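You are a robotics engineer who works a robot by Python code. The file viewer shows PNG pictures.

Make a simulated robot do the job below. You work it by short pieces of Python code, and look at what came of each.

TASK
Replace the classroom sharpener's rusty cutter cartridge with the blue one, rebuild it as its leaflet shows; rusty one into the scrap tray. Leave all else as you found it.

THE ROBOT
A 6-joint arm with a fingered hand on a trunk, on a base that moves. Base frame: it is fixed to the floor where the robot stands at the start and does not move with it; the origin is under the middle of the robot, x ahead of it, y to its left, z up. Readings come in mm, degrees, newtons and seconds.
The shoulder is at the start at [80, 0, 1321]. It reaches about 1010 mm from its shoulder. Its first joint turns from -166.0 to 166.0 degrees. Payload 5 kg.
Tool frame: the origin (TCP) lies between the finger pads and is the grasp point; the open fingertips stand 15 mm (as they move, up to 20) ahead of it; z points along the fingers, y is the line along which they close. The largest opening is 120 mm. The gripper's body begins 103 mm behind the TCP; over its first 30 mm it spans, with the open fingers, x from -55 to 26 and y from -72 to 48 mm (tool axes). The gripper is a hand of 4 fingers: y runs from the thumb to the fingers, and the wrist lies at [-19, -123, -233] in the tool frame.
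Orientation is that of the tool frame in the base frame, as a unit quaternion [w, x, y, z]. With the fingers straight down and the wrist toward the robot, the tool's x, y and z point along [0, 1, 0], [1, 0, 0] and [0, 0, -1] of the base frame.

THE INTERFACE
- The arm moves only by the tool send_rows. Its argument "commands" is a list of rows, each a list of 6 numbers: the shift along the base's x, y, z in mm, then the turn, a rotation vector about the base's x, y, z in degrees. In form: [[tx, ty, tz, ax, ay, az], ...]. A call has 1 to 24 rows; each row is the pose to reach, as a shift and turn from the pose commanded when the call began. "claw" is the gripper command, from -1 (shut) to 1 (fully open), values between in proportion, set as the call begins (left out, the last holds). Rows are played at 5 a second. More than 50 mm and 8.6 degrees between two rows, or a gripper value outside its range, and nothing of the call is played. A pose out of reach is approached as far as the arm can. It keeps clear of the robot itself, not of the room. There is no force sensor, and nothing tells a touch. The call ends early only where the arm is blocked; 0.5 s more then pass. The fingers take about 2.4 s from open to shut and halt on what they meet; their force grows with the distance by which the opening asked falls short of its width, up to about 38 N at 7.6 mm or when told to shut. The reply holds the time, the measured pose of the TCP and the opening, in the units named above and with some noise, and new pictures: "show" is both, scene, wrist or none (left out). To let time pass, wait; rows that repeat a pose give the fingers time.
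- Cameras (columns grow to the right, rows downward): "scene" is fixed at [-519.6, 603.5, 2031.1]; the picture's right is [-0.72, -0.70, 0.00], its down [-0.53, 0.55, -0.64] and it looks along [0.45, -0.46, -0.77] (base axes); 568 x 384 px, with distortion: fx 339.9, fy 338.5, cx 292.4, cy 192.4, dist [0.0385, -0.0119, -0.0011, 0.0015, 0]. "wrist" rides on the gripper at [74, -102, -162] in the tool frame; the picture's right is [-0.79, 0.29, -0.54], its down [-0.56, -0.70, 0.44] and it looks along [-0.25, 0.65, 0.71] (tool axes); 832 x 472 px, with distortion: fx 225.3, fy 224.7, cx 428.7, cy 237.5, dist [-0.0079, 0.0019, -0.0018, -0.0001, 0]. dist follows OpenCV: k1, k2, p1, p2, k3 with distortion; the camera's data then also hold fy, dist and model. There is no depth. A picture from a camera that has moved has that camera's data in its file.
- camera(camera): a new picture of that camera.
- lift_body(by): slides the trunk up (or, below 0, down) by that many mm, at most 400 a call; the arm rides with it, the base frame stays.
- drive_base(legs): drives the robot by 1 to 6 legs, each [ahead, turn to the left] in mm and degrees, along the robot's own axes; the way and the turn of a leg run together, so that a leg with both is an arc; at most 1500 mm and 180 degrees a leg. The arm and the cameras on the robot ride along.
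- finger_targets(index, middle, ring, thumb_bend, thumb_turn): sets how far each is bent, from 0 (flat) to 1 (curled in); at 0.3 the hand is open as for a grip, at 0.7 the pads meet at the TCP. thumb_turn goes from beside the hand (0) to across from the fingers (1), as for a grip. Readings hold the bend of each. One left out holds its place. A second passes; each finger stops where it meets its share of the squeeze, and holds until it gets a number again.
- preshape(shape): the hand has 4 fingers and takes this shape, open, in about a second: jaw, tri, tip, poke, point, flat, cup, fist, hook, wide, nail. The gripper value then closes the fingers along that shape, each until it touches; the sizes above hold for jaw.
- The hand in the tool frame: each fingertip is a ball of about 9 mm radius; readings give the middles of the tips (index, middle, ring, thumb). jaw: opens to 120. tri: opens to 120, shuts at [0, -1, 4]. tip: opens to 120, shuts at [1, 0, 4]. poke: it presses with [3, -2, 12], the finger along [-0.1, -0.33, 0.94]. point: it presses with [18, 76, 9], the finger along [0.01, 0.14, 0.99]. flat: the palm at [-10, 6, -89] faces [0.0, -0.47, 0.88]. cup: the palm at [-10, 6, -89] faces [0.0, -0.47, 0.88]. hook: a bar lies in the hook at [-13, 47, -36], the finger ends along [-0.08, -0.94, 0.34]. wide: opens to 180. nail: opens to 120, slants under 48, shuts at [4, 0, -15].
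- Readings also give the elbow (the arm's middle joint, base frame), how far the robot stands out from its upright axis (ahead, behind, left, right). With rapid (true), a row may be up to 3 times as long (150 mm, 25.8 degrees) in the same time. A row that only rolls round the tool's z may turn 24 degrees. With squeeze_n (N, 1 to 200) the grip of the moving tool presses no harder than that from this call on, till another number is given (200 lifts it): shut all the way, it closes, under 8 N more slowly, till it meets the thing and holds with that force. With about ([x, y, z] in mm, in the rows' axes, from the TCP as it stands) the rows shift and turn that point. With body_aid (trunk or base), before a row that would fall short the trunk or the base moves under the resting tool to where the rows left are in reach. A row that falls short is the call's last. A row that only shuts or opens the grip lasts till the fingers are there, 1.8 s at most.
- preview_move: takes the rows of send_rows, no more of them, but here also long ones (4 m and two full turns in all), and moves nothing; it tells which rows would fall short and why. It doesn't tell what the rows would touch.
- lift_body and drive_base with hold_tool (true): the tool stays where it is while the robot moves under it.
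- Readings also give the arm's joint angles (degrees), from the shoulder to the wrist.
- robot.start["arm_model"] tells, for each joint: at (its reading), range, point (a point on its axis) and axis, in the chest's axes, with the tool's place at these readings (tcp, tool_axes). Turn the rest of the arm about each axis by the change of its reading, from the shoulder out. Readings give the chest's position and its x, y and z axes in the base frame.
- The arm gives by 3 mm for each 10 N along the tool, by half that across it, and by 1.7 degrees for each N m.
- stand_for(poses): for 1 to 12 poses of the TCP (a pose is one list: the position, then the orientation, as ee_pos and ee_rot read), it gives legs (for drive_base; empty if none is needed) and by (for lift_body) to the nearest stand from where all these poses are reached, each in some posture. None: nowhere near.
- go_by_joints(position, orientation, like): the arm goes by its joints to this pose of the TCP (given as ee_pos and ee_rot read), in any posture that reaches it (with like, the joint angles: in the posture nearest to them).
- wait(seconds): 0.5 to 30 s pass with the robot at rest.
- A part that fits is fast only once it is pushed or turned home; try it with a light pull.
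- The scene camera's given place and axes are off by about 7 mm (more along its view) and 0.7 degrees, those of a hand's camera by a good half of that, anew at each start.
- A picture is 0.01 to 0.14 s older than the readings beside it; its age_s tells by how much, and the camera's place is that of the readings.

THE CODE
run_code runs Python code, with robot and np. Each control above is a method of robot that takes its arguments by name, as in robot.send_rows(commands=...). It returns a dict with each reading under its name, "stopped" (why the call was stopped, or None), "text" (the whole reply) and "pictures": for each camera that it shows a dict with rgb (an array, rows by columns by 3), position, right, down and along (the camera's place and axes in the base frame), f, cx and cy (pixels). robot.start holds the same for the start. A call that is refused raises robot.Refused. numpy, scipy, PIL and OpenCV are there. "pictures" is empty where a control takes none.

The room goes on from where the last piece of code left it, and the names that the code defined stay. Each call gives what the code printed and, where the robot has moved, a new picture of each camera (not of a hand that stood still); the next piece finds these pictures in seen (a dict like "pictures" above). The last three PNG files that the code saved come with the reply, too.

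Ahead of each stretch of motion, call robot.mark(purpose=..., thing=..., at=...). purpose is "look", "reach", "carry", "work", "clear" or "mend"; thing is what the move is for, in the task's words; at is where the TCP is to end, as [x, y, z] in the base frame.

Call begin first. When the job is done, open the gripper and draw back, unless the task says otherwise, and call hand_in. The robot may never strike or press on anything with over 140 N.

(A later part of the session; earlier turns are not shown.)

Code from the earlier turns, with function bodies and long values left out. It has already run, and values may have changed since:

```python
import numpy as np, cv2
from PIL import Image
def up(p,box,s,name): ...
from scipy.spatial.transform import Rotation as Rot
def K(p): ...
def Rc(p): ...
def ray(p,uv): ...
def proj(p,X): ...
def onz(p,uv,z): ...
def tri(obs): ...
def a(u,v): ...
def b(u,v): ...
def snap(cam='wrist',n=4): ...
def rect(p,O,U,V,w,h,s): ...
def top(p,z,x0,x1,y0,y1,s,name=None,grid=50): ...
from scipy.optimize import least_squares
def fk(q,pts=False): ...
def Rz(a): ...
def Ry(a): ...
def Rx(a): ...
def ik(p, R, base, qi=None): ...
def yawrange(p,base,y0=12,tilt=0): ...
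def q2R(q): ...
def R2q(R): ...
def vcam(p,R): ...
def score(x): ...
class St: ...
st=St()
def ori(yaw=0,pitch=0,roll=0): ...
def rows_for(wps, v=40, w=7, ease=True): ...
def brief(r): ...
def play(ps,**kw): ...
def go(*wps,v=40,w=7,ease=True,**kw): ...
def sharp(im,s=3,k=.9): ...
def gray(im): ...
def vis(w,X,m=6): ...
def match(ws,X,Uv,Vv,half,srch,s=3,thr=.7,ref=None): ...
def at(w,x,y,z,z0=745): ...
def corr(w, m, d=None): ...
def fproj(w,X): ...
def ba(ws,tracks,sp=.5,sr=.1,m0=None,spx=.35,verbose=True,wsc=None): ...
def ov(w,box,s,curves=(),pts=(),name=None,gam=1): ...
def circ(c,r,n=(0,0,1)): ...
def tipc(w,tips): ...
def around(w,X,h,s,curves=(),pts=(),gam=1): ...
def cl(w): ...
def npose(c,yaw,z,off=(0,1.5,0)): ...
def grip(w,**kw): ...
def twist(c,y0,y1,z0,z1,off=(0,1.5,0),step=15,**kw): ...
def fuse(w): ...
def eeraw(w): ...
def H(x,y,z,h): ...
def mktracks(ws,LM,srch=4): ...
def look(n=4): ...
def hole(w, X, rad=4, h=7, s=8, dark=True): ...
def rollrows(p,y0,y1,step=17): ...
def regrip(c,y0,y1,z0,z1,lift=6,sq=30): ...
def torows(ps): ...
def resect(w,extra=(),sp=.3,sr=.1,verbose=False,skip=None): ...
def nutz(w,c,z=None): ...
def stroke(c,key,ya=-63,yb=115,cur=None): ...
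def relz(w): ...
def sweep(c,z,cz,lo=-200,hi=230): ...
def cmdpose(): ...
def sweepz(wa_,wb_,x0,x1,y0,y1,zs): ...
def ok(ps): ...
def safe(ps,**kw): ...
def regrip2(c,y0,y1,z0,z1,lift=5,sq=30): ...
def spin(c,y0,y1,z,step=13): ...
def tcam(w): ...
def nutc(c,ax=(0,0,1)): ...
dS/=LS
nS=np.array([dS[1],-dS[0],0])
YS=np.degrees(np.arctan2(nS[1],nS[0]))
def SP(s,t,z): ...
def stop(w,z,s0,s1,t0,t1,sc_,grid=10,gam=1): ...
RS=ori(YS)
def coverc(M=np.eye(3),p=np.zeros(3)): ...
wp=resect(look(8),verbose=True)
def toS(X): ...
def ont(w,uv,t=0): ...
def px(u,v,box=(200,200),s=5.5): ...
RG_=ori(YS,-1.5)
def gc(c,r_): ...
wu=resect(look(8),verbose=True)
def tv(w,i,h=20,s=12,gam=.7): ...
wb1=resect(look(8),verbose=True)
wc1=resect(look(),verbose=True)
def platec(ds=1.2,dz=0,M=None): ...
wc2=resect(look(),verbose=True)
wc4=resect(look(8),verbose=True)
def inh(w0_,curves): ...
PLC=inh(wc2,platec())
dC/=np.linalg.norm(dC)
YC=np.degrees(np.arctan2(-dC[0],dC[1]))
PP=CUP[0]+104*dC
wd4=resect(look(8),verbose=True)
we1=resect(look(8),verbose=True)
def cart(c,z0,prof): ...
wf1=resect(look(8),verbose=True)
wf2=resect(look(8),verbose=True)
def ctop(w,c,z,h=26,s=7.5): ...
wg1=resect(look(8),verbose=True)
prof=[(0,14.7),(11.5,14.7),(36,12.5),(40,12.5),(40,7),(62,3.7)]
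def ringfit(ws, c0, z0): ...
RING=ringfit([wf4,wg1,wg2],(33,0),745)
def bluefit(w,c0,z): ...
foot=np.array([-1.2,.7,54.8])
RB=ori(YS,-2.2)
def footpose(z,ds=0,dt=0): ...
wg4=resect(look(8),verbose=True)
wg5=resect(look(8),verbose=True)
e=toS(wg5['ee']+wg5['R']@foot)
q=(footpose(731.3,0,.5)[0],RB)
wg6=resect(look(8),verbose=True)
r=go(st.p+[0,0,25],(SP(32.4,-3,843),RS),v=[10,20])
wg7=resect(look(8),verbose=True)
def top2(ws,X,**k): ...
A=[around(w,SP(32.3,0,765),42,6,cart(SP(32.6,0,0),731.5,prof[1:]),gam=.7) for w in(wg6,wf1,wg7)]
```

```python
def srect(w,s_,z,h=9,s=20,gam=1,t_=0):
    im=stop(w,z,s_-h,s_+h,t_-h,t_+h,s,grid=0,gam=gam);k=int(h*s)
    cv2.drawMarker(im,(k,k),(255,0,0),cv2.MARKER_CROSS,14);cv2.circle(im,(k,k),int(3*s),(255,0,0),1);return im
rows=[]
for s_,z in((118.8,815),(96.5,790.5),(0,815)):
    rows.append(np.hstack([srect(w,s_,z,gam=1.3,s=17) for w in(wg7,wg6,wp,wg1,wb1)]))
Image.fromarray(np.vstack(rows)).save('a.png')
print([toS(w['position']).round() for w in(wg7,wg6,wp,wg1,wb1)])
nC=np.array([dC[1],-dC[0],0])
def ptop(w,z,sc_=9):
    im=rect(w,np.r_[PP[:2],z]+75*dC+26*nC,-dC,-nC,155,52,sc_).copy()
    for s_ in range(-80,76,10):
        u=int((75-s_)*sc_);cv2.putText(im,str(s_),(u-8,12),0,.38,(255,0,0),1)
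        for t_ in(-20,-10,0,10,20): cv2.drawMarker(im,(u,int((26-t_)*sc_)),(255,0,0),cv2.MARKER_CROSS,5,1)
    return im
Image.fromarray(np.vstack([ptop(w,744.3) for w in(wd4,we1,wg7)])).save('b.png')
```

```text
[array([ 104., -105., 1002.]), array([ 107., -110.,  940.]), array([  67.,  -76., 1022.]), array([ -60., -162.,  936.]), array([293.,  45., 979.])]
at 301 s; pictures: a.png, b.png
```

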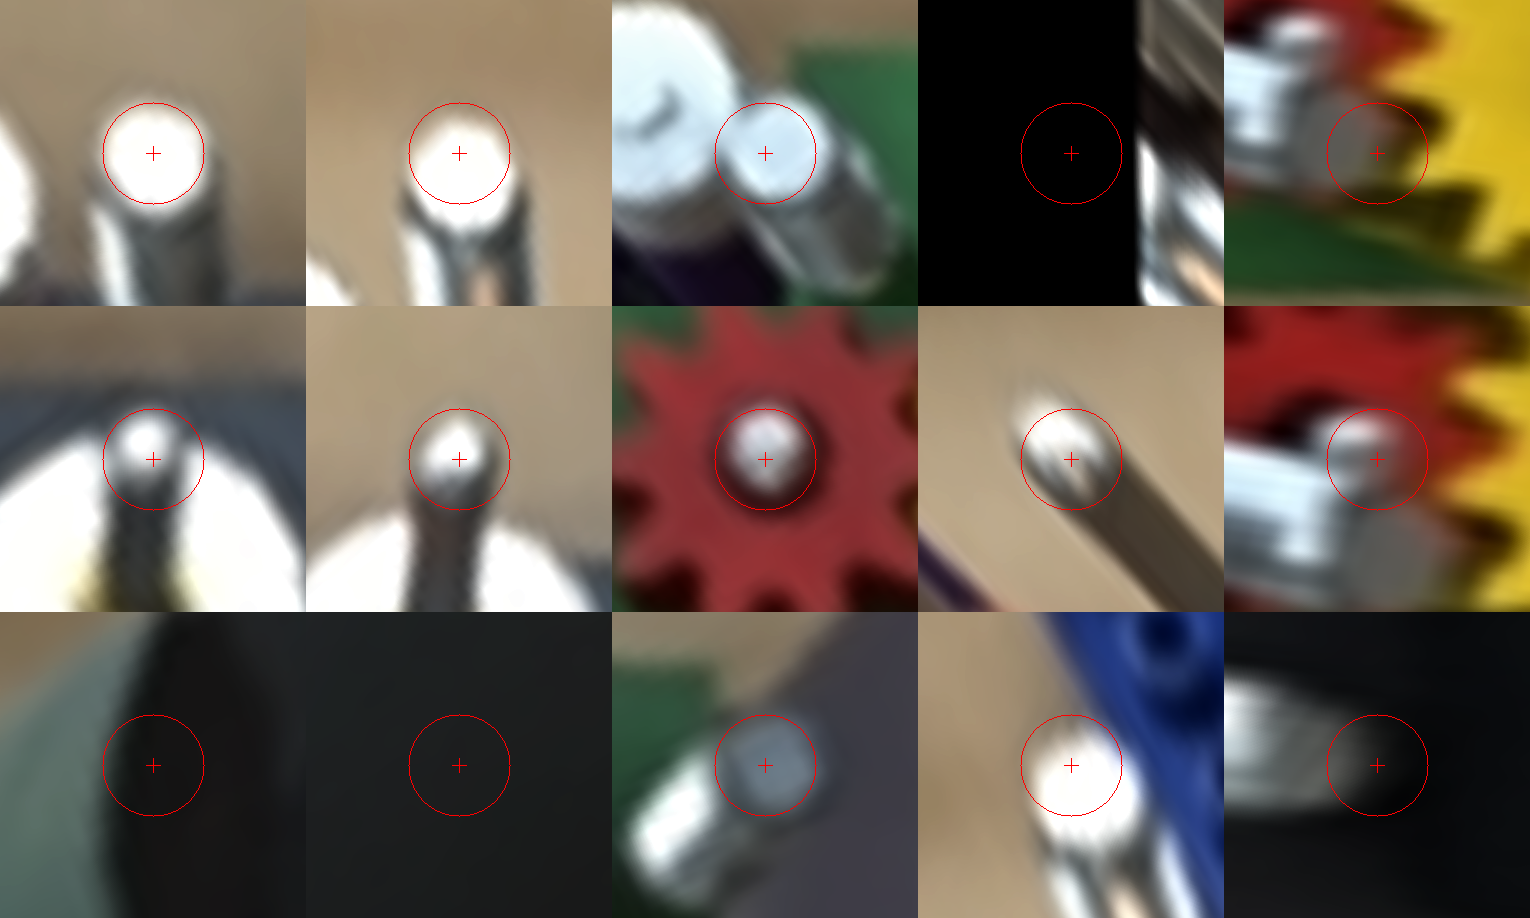

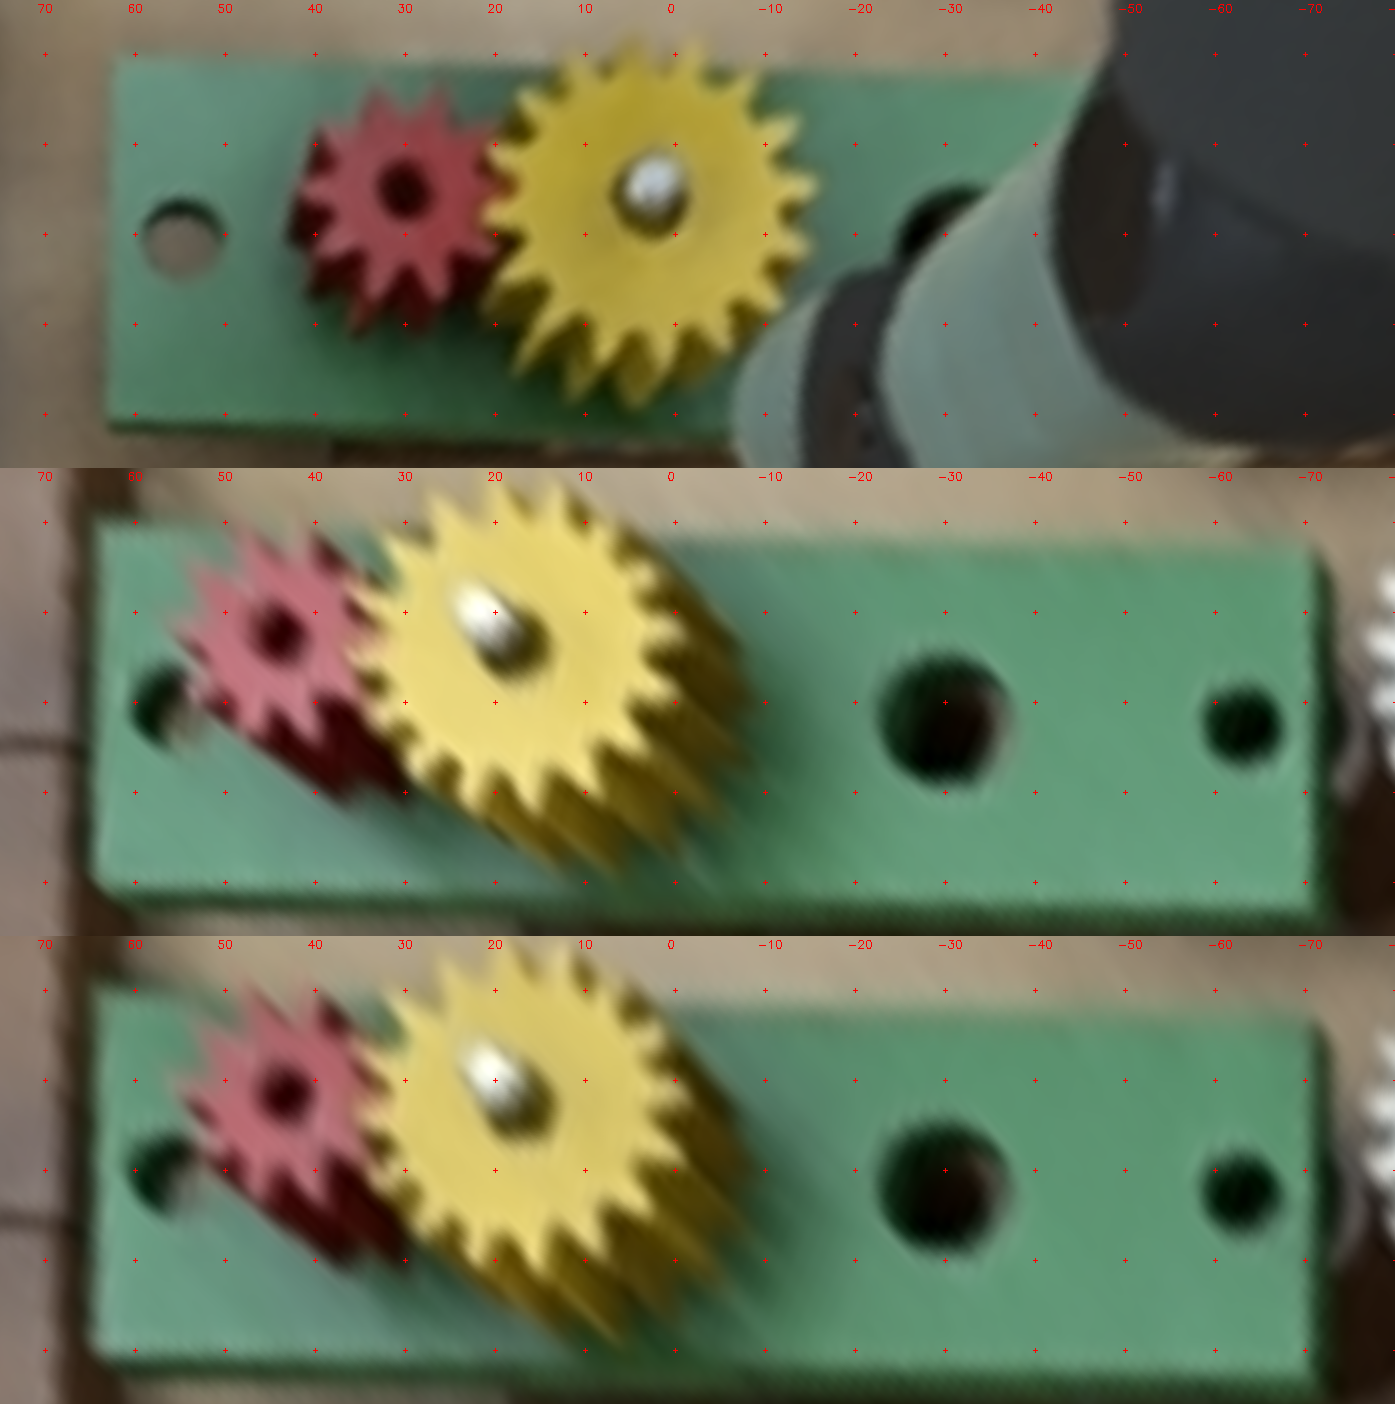

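```python
RP2=ori(YC-1.07,-1.5);pp=np.r_[PP[:2],0]-.5*dC-1.1*nC
robot.mark(purpose='reach',thing='green plate',at=(pp+[0,0,746]).round().tolist())
r=safe(rows_for([(np.array([705,500,840.]),RP2),(pp+[0,0,800],RP2),(pp+[0,0,760],RP2),(pp+[0,0,746],RP2)],v=[38,30,15,7]),claw=cl(52))
wh1=resect(look(8),verbose=True);print(wh1['ee']-pp,r['fingertips'])
A=[ov(tcam(w),(330,200,470,350),5.5,PLC,gam=.8) for w in(wc1,wh1)]
Image.fromarray(np.hstack(A)).save('a.png')
```

```text
t 304.1 pos [721.7, 595.4, 744.7] err [-0.   0.8 -1.3] rerr [-0.1  0.3 -0.1] w 51.4 stop None
resect 6 [-0.04, -0.32, 0.51, -0.13, -0.2, -0.07]
[ -0.1   0.5 745.2] [[10.4, 35.5, 4.9], [-10.8, 34.5, 5.2], [-33.0, -8.2, -65.2], [-0.1, -36.2, 2.2]]
at 304 s; pictures: scene, wrist, a.png
```

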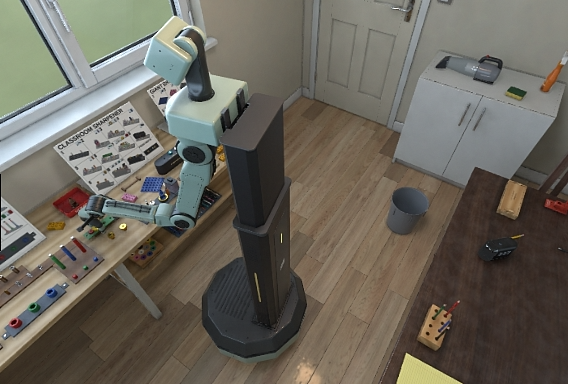

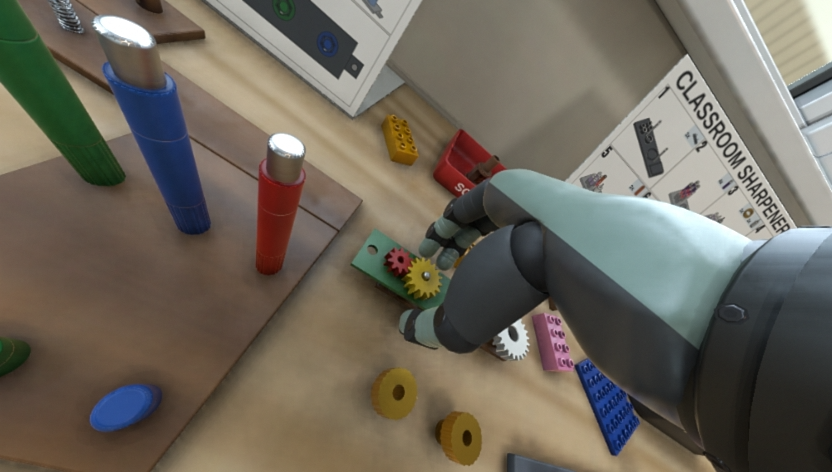

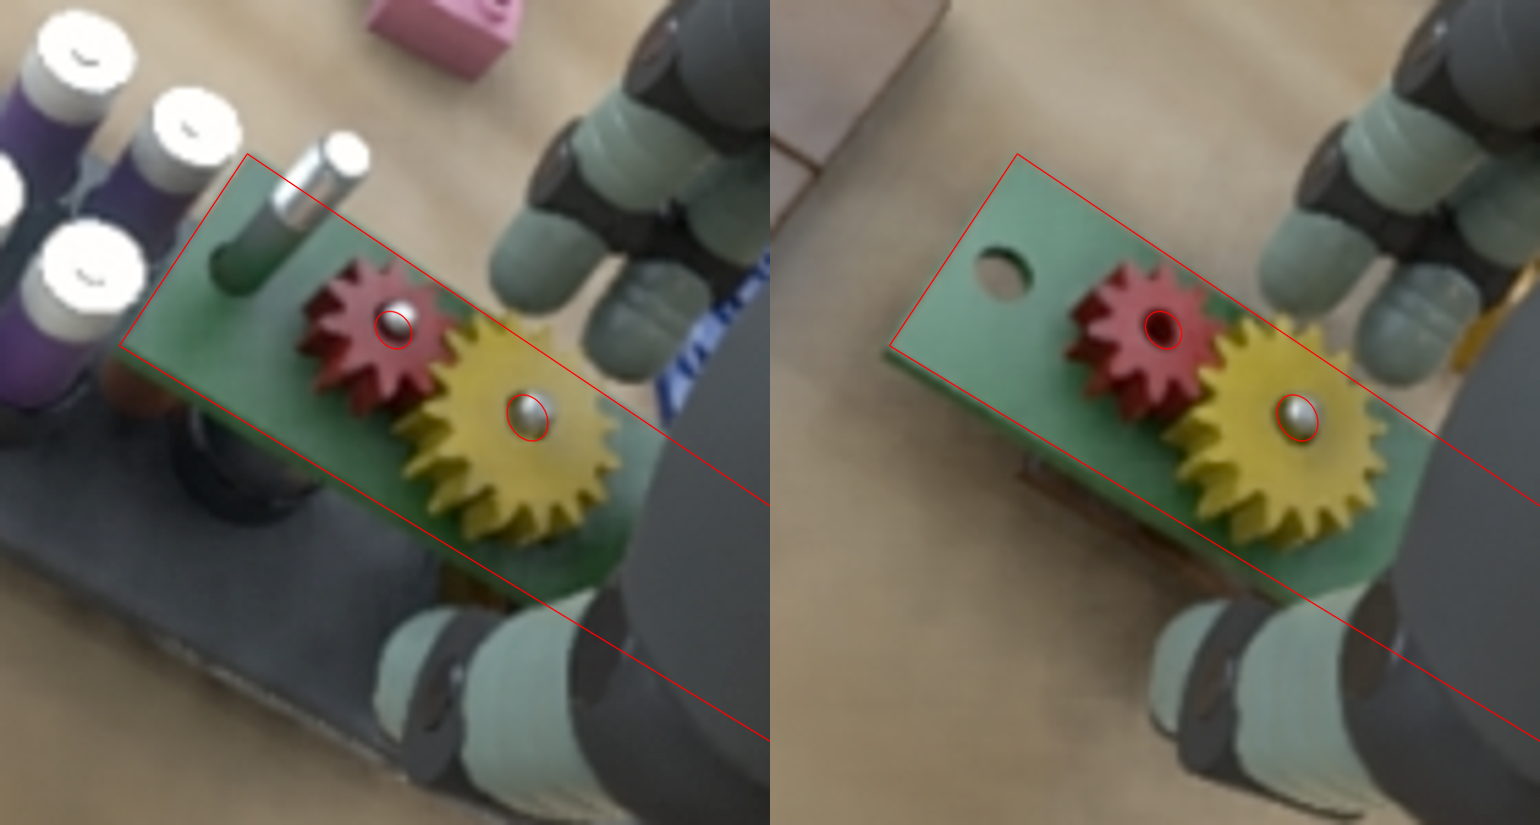

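```python
robot.mark(purpose='carry',thing='green plate',at=SP(64,0,778).round().tolist())
q=(st.p-[0,0,.7],st.R)
r=play([q]*3,claw=cl(34),squeeze_n=6);r=play([q])
wh2=resect(look(),verbose=True)
r=go(st.p+[0,0,8],v=3,ease=False)
wh3=resect(look(),verbose=True)
A=[ov(tcam(w),(330,200,470,350),5.5,PLC,gam=.8) for w in(wh2,wh3)]
Image.fromarray(np.hstack(A)).save('a.png')
```

```text
t 305.8 pos [721.6, 595.1, 745.0] err [-0.1  0.5 -0.3] rerr [-0.1  0.3 -0.1] w 38.7 stop None
t 306.2 pos [721.6, 595.2, 745.1] err [-0.1  0.6 -0.2] rerr [-0.1  0.3 -0.1] w 38.7 stop None
resect 13 [0.1, 0.1, 0.05, -0.11, -0.17, -0.08]
t 307.1 pos [722.6, 595.8, 753.7] err [0.9 1.2 0.4] rerr [-0.2  0.2 -0.1] w 38.7 stop None
resect 12 [-0.2, -0.5, 0.05, -0.03, -0.01, -0.13]
at 307 s; pictures: scene, wrist, a.png
```

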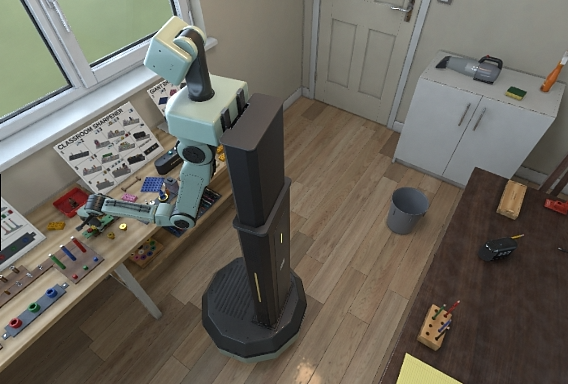

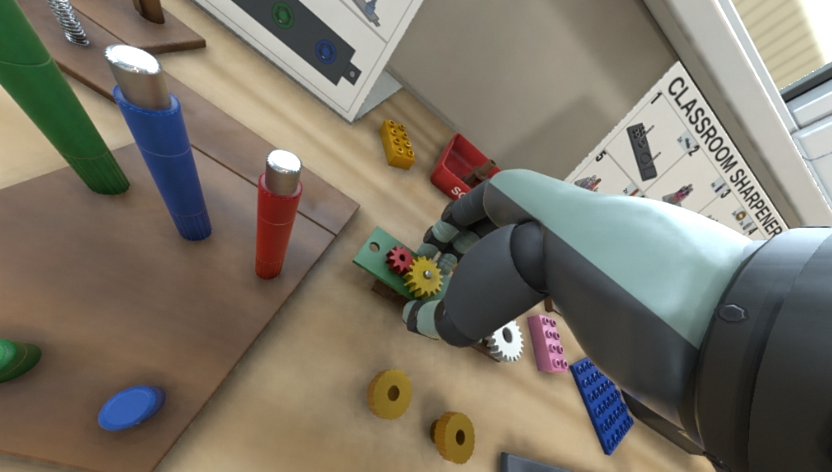

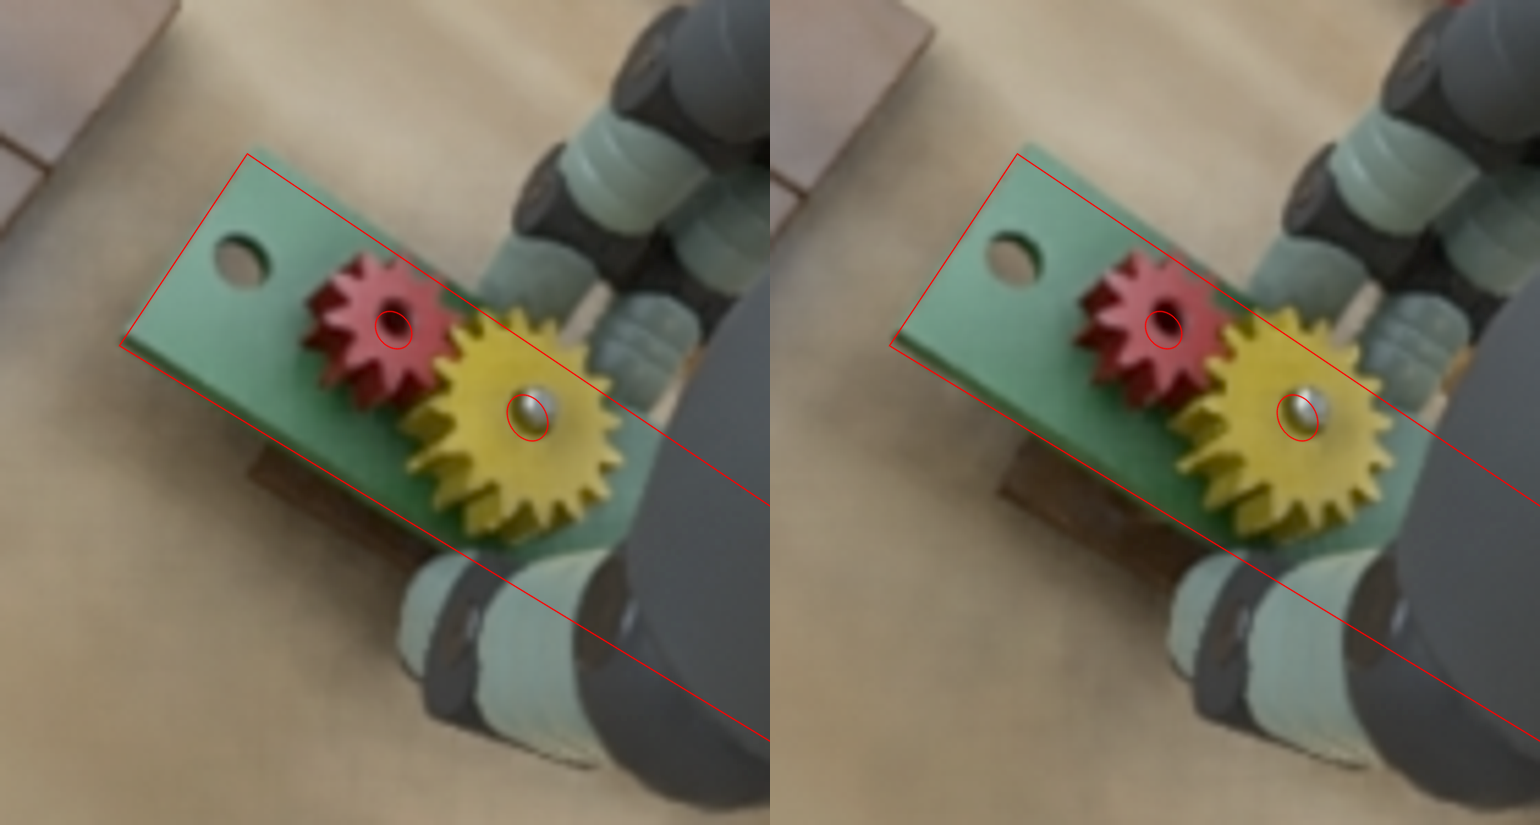

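```python
r=safe(rows_for([(np.array([718,575,805.]),RP2),(np.array([700,490,835.]),RG_),(SP(64,-1.3,835),RG_),(SP(64,-1.3,824),RG_)],v=[14,22,26,6]))
wh4=resect(look(12),verbose=True);print(toS(wh4['ee']),r['fingertips'])
def tplane(w,z,sc_=10,box=(-25,72,-27,27)):
    # picture laid onto the held plate's plane; frame of the plate as it first sat in the hand
    c=tcam(w);o=lambda s_,t_:(SP(s_+64,t_,z)-wc2['ee'])@wc2['R']
    return rect(c,o(box[1],box[3]),-dS@wc2['R'],-nS@wc2['R'],box[1]-box[0],box[3]-box[2],sc_)
def grid_(im,sc_=10,box=(-25,72,-27,27)):
    im=im.copy()
    for s_ in range(-20,71,10):
        u=int((box[1]-s_)*sc_);cv2.putText(im,str(s_+64),(u-8,12),0,.38,(255,0,0),1)
        for t_ in(-20,-10,0,10,20): cv2.drawMarker(im,(u,int((box[3]-t_)*sc_)),(255,0,0),cv2.MARKER_CROSS,5,1)
    return im
Image.fromarray(np.vstack([grid_(tplane(w,777.5)) for w in(wc4,wh4)])).save('a.png')
```

```text
t 311.0 pos [661.0, 324.6, 823.5] err [ 0.5  1.1 -0.5] rerr [-0.1  0.2  0.1] w 38.7 stop None
resect 43 [-0.17, -0.59, -0.05, -0.09, -0.09, -0.01]
[ 64.4  -0.9 823.5] [[10.9, 28.3, 3.8], [-10.8, 26.9, 3.9], [-33.2, -5.8, -77.5], [0.2, -27.7, 3.0]]
at 311 s; pictures: scene, wrist, a.png
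```

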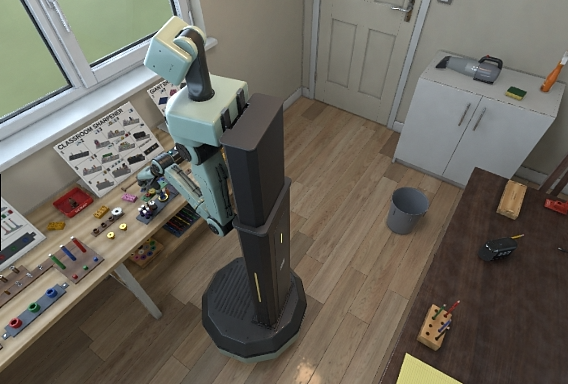

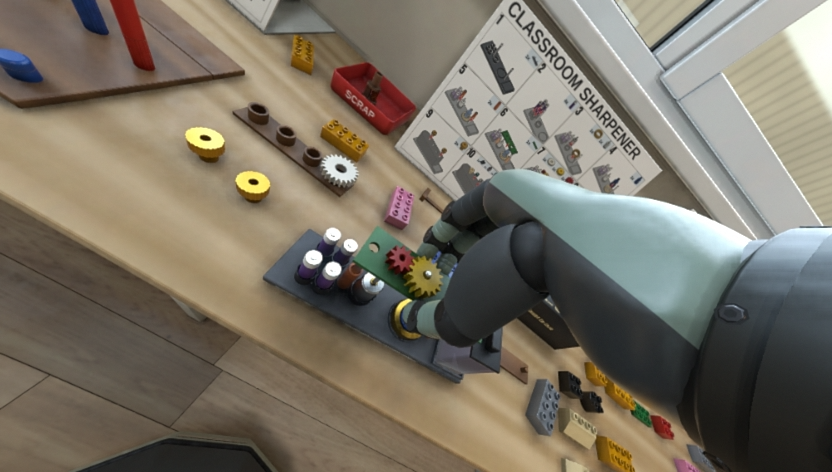

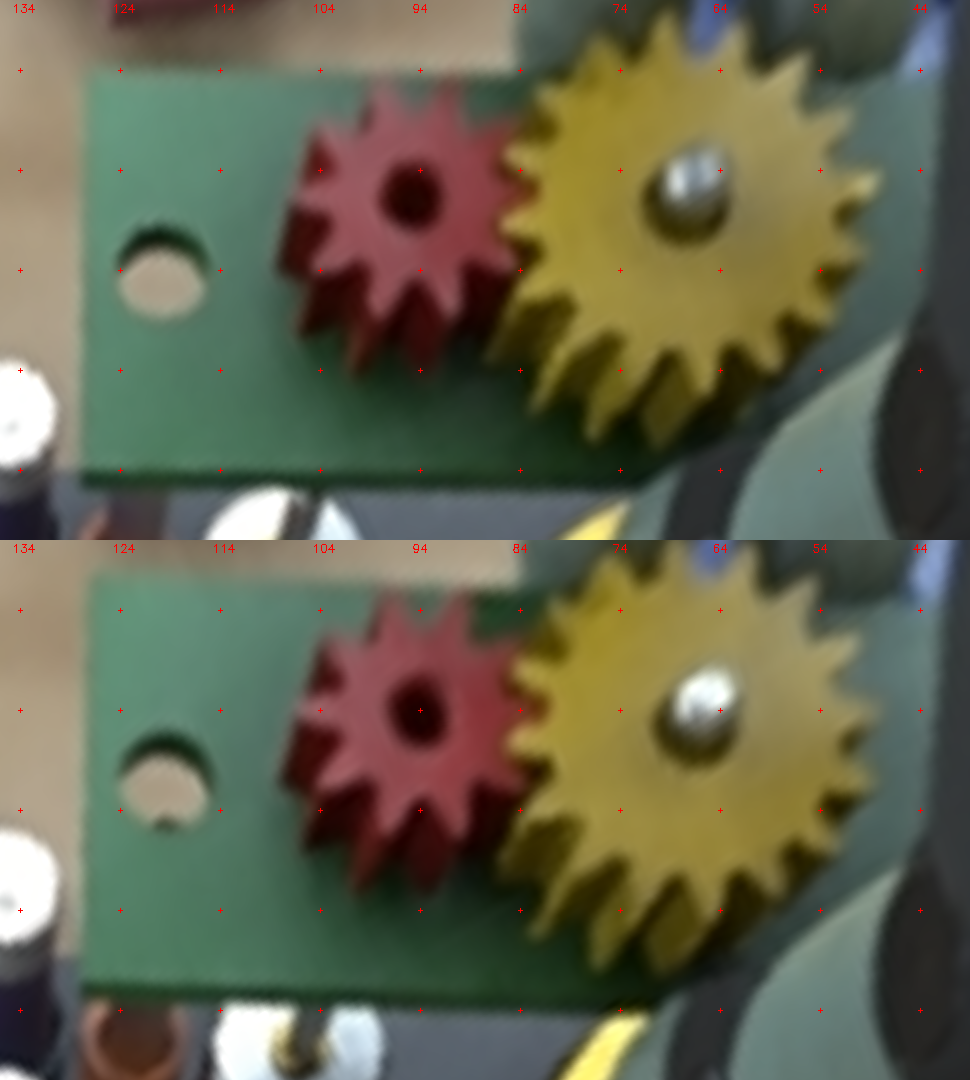

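```python
def ptool(s_,t_,z): return (SP(s_,t_,z)-wc2['ee'])@wc2['R']
def edgepts(w,A_,B_,n,nrm,rng,fn,sign):
    c=tcam(w);out=[]
    for k in np.linspace(0,1,n):
        X=A_+(B_-A_)*k;u=(B_-A_)/np.linalg.norm(B_-A_)
        im=rect(c,X-1.5*u-rng*nrm,u,nrm,3,2*rng,10).astype(float);pr=fn(im).mean(1)
        g=sign*np.gradient(cv2.GaussianBlur(pr[:,None],(0,0),3)[:,0]);j=g[3:-3].argmax()+3
        out.append(fproj(c,X+nrm*(j/10-rng)))
    return np.array(out)
ts,tt=dS@wc2['R'],nS@wc2['R']
grn=lambda im:im[...,1]-im[...,0];lum=lambda im:im[...,1]
def blob(w,s_,t_,z,fn,h,r0):
    c=tcam(w);X=ptool(s_,t_,z)
    for it in range(4):
        g=fn(rect(c,X-h*ts-h*tt,ts,tt,2*h,2*h,8).astype(float));yy,xx=np.mgrid[:g.shape[0],:g.shape[1]]/8-h;rr=np.hypot(xx,yy)
        lo=np.median(g[rr<r0*.6]);hi=np.median(g[(rr>h-1)&(rr<h)]);wt=np.clip((hi-g)/(hi-lo)*3-1,0,1)*(rr<h)
        X=X+ts*(wt*xx).sum()/wt.sum()+tt*(wt*yy).sum()/wt.sum()
    return fproj(c,X)
def pfeat(w,dt):
    return dict(back=edgepts(w,ptool(124,20+dt,777.5),ptool(103,20+dt,777.5),8,tt,3.5,grn,-1),
      front=edgepts(w,ptool(124,-20+dt,777.5),ptool(84,-20+dt,777.5),14,tt,2.2,lum,1),
      short=edgepts(w,ptool(127.6,17+dt,777.5),ptool(127.6,-17+dt,777.5),12,ts,3,grn,-1),
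      red=blob(w,96.6,dt,787.5,lambda im:im[...,0],5,2.5)[None],
      hole=blob(w,120,dt,777.5,lambda im:im[...,1]-im[...,0]*.6,7,4)[None],
      yel=blob(w,71.5,dt,787.5,lambda im:im[...,0]-im[...,2],7,3.5)[None])
def toplate(w,uv,z,d):
    # pixel -> plate coordinates for the plate moved by d in the hand
    c=tcam(w);o,v=ray(c,uv);piv=ptool(64,0,777.5);Rr=Rot.from_rotvec(d[3:],degrees=True).as_matrix()
    o=Rr.T@(o-piv-d[:3])+piv;v=Rr.T@v;o=wc2['R']@o+wc2['ee'];v=wc2['R']@v;return toS(o+v*(z-o[2])/v[2])[:2]
F0=pfeat(wc4,0);ZF=dict(back=777.5,front=777.5,short=777.5,red=787.5,hole=777.5,yel=787.5)
P0={k:np.array([toplate(wc4,uv,ZF[k],np.zeros(6)) for uv in F0[k]]) for k in F0}
def pfit(w,dt):
    F=pfeat(w,dt)
    def f(d):
        out=[d/[5,5,.7,1,.7,5]]
        for k in F:
            P=np.array([toplate(w,uv,ZF[k],d) for uv in F[k]]);e=P-P0[k]
            out.append((e[:,1] if k in('back','front') else e[:,0] if k=='short' else e.ravel()*(1.5 if k!='red' else .6))/.2)
        return np.concatenate(out)
    s=least_squares(f,np.zeros(6),loss='soft_l1');print('d',s.x.round(2).tolist(),'sd',np.sqrt(np.diag(np.linalg.inv(s.jac.T@s.jac))).round(2).tolist(),'rms',s.fun.std().round(2))
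    print({k:toplate(w,F[k][0],ZF[k],s.x).round(2).tolist() for k in('hole','red','yel')});return s.x
print({k:P0[k][0].round(2).tolist() for k in('hole','red','yel')},'back',np.polyfit(P0['back'][:,0]-110,P0['back'][:,1],1).round(3).tolist(),'front',np.polyfit(P0['front'][:,0]-110,P0['front'][:,1],1).round(3).tolist(),'short',np.polyfit(P0['short'][:,1],P0['short'][:,0],1).round(3).tolist())
for w,dt in((wh1,0),(wh3,2.5),(wh4,2.5)): dP=pfit(w,dt)
```

```text
{'hole': [119.16, -0.33], 'red': [97.34, 0.11], 'yel': [70.76, 1.62]} back [0.007, 19.9] front [0.006, -20.129] short [-0.011, 127.742]
d [0.22, -0.34, 0.19, -0.06, 1.27, -0.48] sd [0.08, 0.28, 0.38, 0.34, 0.6, 0.3] rms 1.08
{'hole': [119.52, -0.0], 'red': [97.32, 0.09], 'yel': [70.72, 1.41]}
d [0.08, 1.04, -0.61, -0.45, 1.61, 0.58] sd [0.09, 0.36, 0.56, 0.39, 0.64, 0.32] rms 0.96
{'hole': [119.57, 0.01], 'red': [97.26, -0.14], 'yel': [70.61, 1.28]}
d [-0.04, 0.82, -0.84, -0.31, 1.65, 0.71] sd [0.08, 0.31, 0.43, 0.36, 0.59, 0.32] rms 0.63
{'hole': [119.15, -0.06], 'red': [97.59, -0.03], 'yel': [70.67, 1.59]}
at 311 s; pictures: none, as the robot has not moved
```

```python
piv=ptool(64,0,777.5)
def pin(s_,t_,z,d): return Rot.from_rotvec(d[3:],degrees=True).as_matrix()@(ptool(s_,t_,z)-piv)+piv+d[:3]
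d2=dP.copy();d2[4]=.8
RPL=Rz(.37)@wc2['R']@Rot.from_rotvec(d2[3:],degrees=True).as_matrix().T
hL,hR,hRed=pin(119.4,0,777.5,dP),pin(.6,-.77,777.5,dP),pin(97.45,-.05,777.5,dP)
def rot_err(w): return Rot.from_matrix(w['R']@w['cmd'][1].T).as_rotvec(degrees=True)
re_=np.mean([rot_err(w) for w in(wh4,wg7,wg6,wc4)],0);print('rot err',re_.round(2).tolist(),rot_err(wh4).round(2).tolist())
RPLc=Rot.from_rotvec(-rot_err(wh4)*.7,degrees=True).as_matrix()@RPL
mid_=(hL+hR)/2
def ppose(z,ds=0,dt=0): return (SP(59.4+ds,dt,z)-RPL@mid_,RPLc)
def prep(w): print('hole L',toS(w['ee']+w['R']@hL).round(2).tolist(),'hole R',toS(w['ee']+w['R']@hR).round(2).tolist(),'red',toS(w['ee']+w['R']@hRed).round(2).tolist())
prep(wh4)
r=go(ppose(819.3,-.3,-.3),v=3)
wh5=resect(look(8),verbose=True);prep(wh5)
ov(wh5,(340,215,420,295),11,[circ(wh5['ee']+wh5['R']@hL,4.5),circ(SP(118.8,0,813.5),3)],gam=.8,name='a.png');
```

```text
rot err [-0.15, -0.19, -0.04] [-0.16, 0.09, 0.06]
hole L [120.03, -0.3, 824.92] hole R [1.28, -1.98, 821.7] red [98.09, -0.52, 824.32]
t 311.8 pos [662.8, 323.5, 818.1] err [ 0.8  0.8 -1.3] rerr [ 0.2  0.2 -0.2] w 38.7 stop None
resect 38 [-0.69, -0.58, 0.32, -0.0, -0.28, -0.07]
hole L [118.64, 0.14, 819.42] hole R [-0.14, -0.49, 817.2] red [96.7, 0.12, 819.01]
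at 312 s; pictures: scene, wrist, a.png
```

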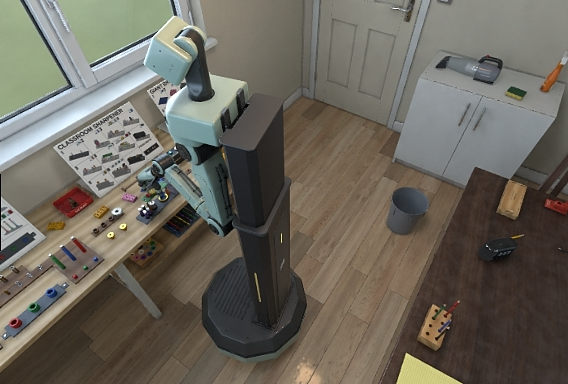

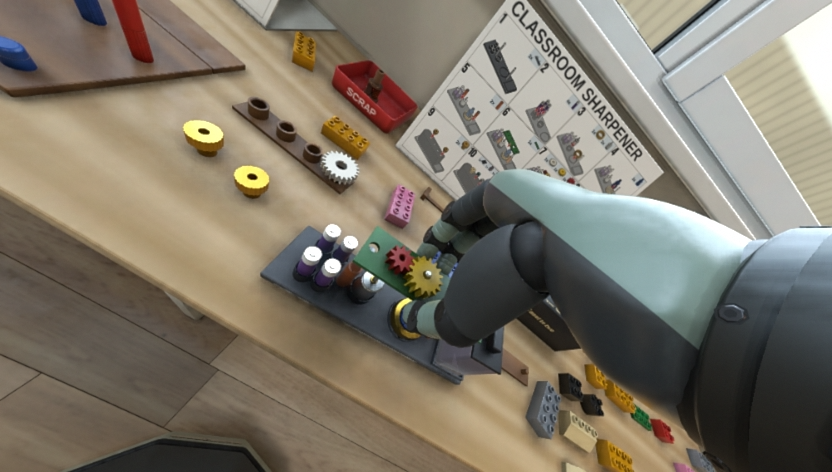

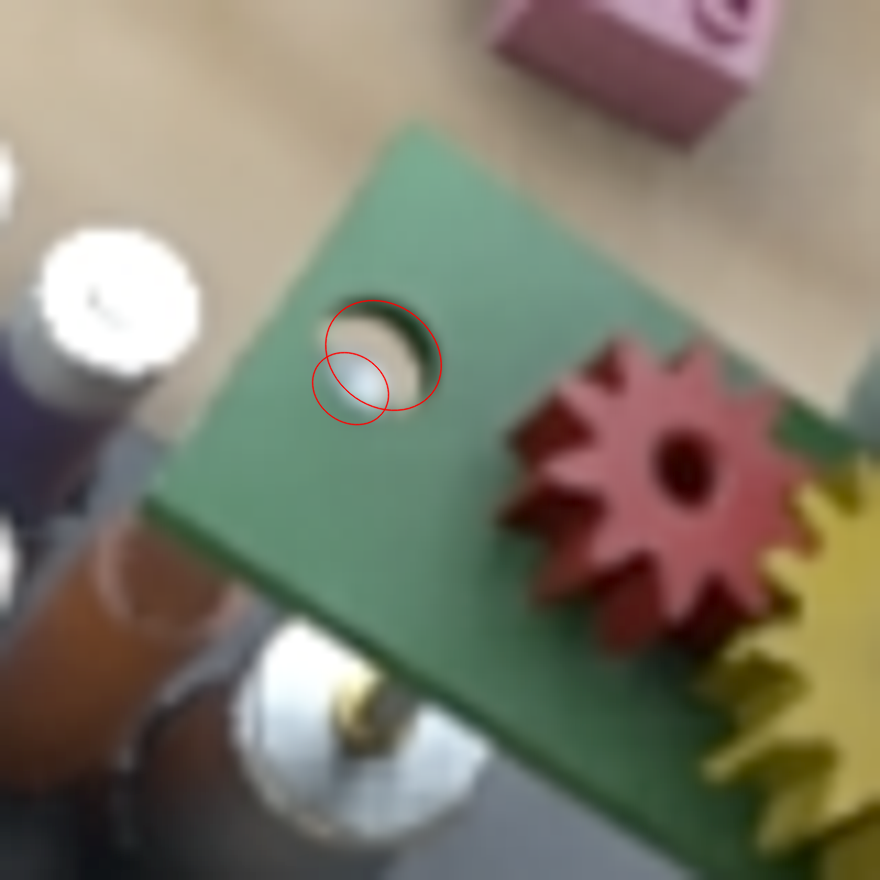

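```python
r=go(ppose(811.5,-.2,-.2),v=1.6,ease=False)
wh6=resect(look(8),verbose=True);prep(wh6)
A=[ov(w,(340,215,460,320),6.5,[circ(w['ee']+w['R']@hL,4.5),circ(SP(118.8,0,813.5),3)],gam=.8) for w in(wh5,wh6)]
Image.fromarray(np.hstack(A)).save('a.png')
```

```text
t 313.1 pos [662.0, 322.9, 811.3] err [-0.1  0.  -0.3] rerr [ 0.3  0.2 -0.2] w 38.7 stop None
resect 42 [0.17, -0.32, -0.06, -0.19, -0.17, -0.04]
hole L [118.29, 0.07, 812.25] hole R [-0.49, -0.49, 810.01] red [96.35, 0.06, 811.84]
at 313 s; pictures: scene, wrist, a.png
```

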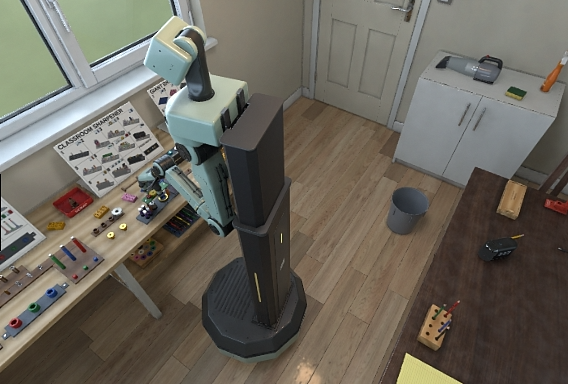

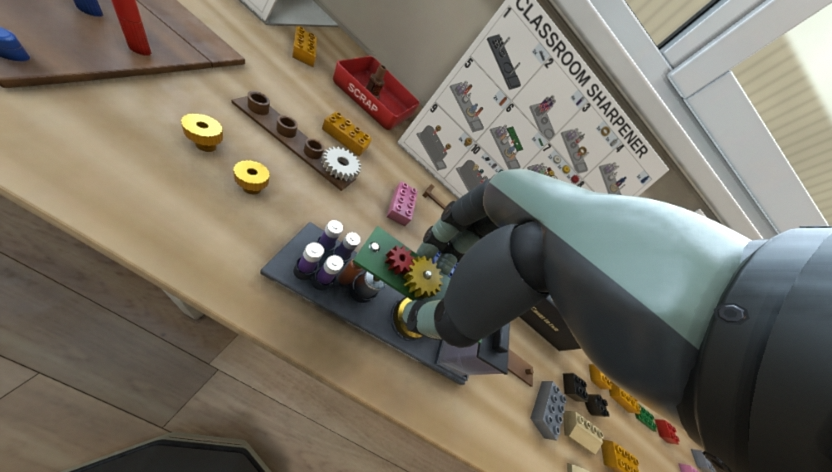

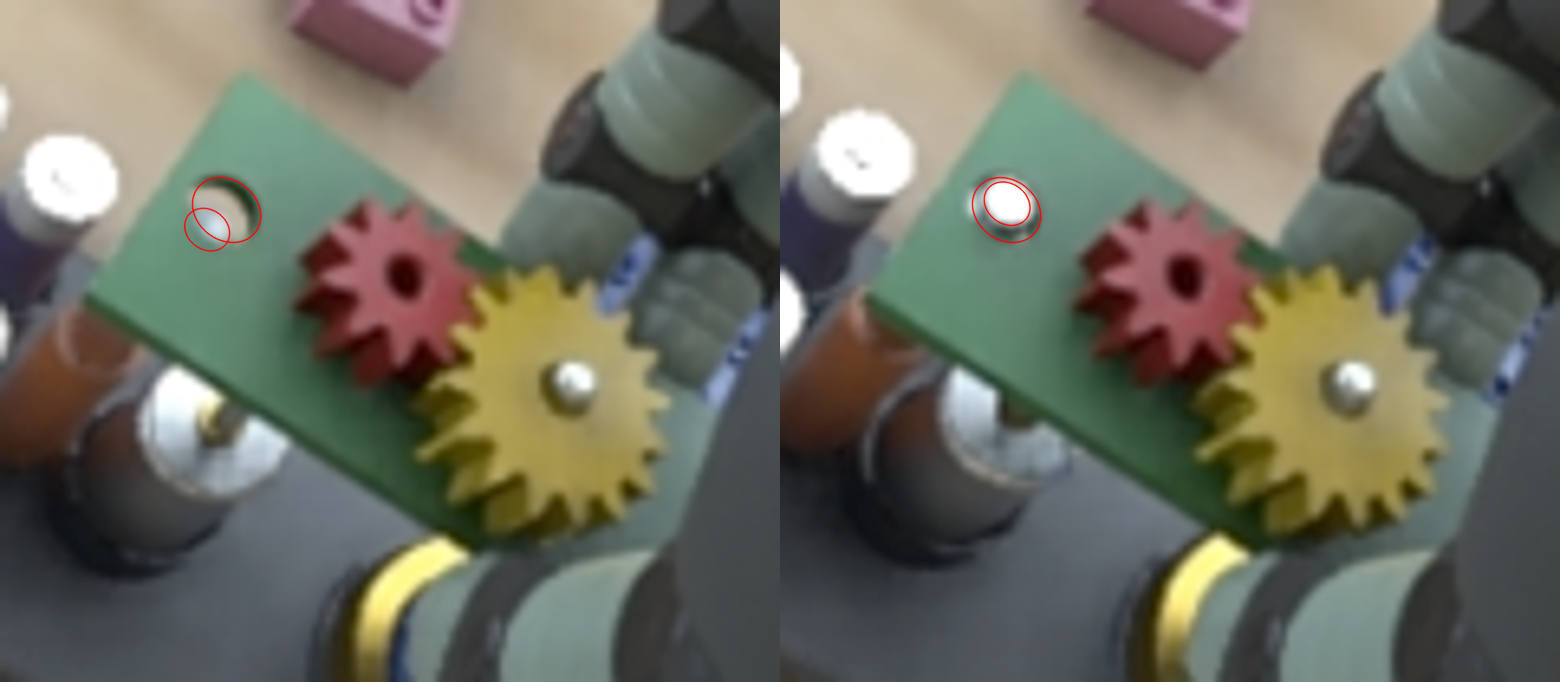

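```python
r=go(ppose(799,.1,-.1),ppose(785,.1,-.1),v=[4,1.6],ease=False)
wh7=resect(look(8),verbose=True);prep(wh7)
A=[ov(w,(340,215,460,320),6.5,[circ(w['ee']+w['R']@hL,4.5)],gam=.8) for w in(wh6,wh7)]
Image.fromarray(np.hstack(A)).save('a.png')
```

```text
t 315.9 pos [661.9, 323.3, 784.8] err [-0.2  0.1 -0.3] rerr [ 0.3  0.2 -0.2] w 38.4 stop None
resect 46 [0.64, 0.05, 0.05, -0.18, -0.19, -0.03]
hole L [118.93, 0.62, 785.86] hole R [0.15, 0.1, 783.61] red [96.98, 0.62, 785.44]
at 316 s; pictures: scene, wrist, a.png
```

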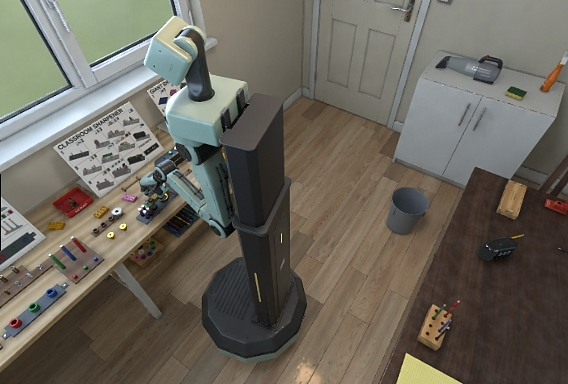

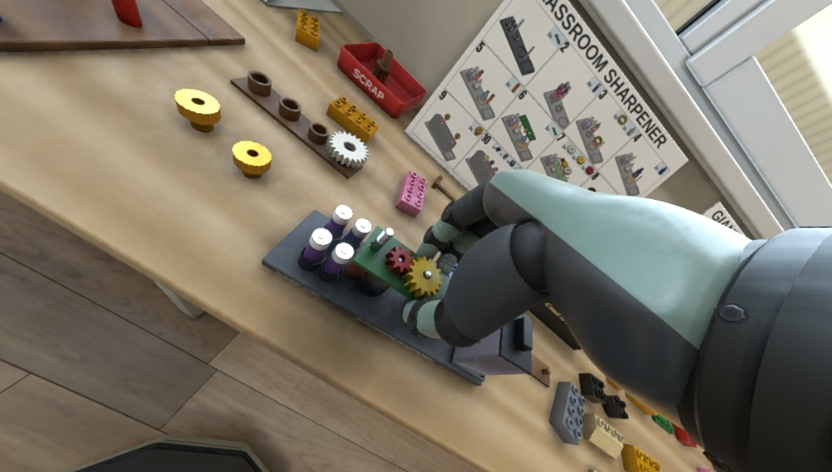

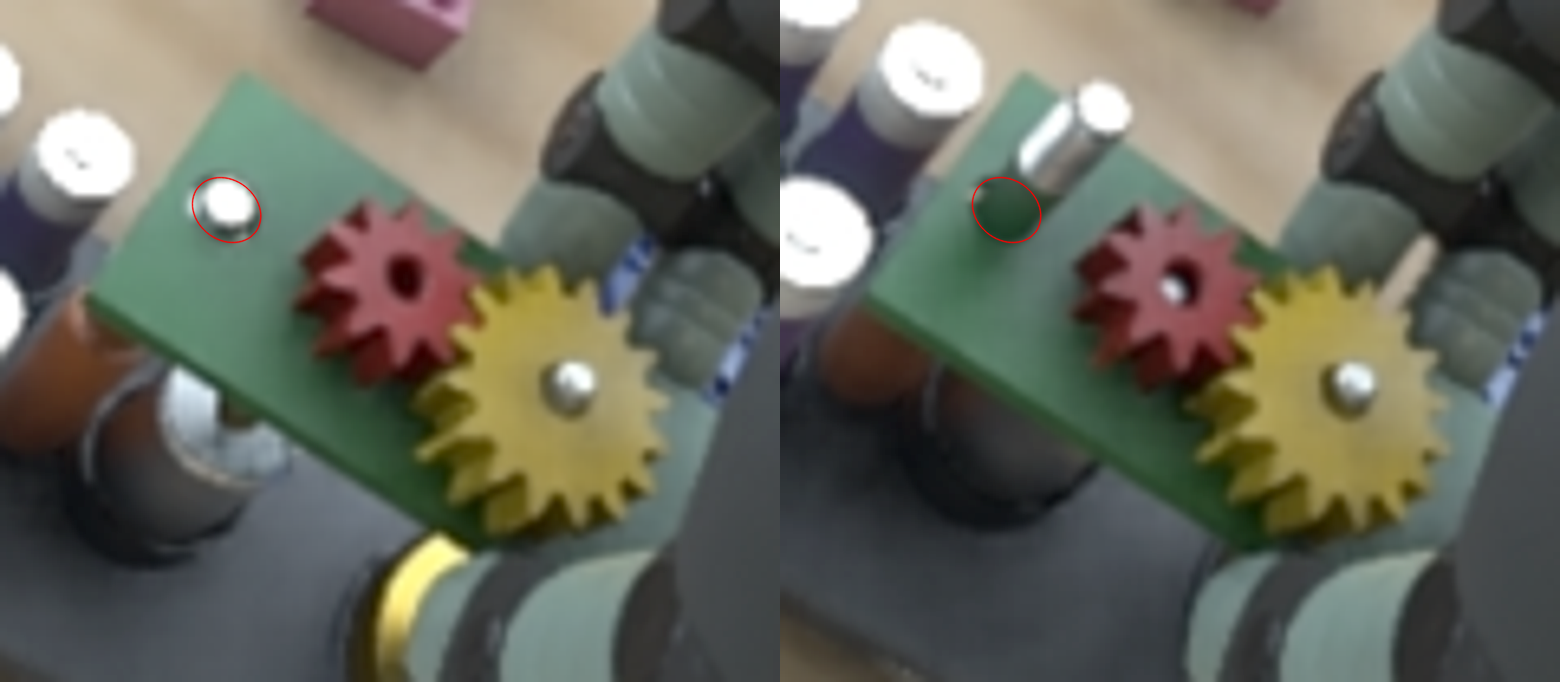

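```python
r=go(ppose(776.3,0,-.3),v=2.2,ease=False)
wh8=resect(look(),verbose=True);prep(wh8)
robot.mark(purpose='clear',thing='green plate',at=SP(50,10,842).round().tolist())
r=play([(st.p,st.R)]*2,claw=cl(58))
r=go(st.p+[0,0,30],(SP(45,8,842),RS),v=[12,20])
wh9=resect(look(8),verbose=True)
Image.fromarray(np.vstack([stop(w,787.5,-20,175,-35,35,7,gam=.8) for w in(wu,wh9)])).save('b.png')
```

```text
t 317.2 pos [661.4, 323.3, 777.6] err [-0.5  0.3  1.2] rerr [ 0.3 -0.1 -0.2] w 36.3 stop None
resect 46 [0.77, -0.37, 0.03, -0.12, -0.09, -0.07]
hole L [118.63, 0.19, 778.61] hole R [-0.15, -0.41, 776.42] red [96.69, 0.17, 778.21]
t 318.7 pos [661.6, 322.0, 775.7] err [-0.3 -1.  -0.7] rerr [ 0.4  0.  -0.2] w 57.7 stop None
t 320.3 pos [674.6, 308.0, 840.6] err [-0.1  0.2 -1.4] rerr [0.1 0.1 0.2] w 57.8 stop None
resect 42 [0.52, -0.19, 0.54, -0.08, -0.26, 0.03]
at 320 s; pictures: scene, wrist, b.png
```

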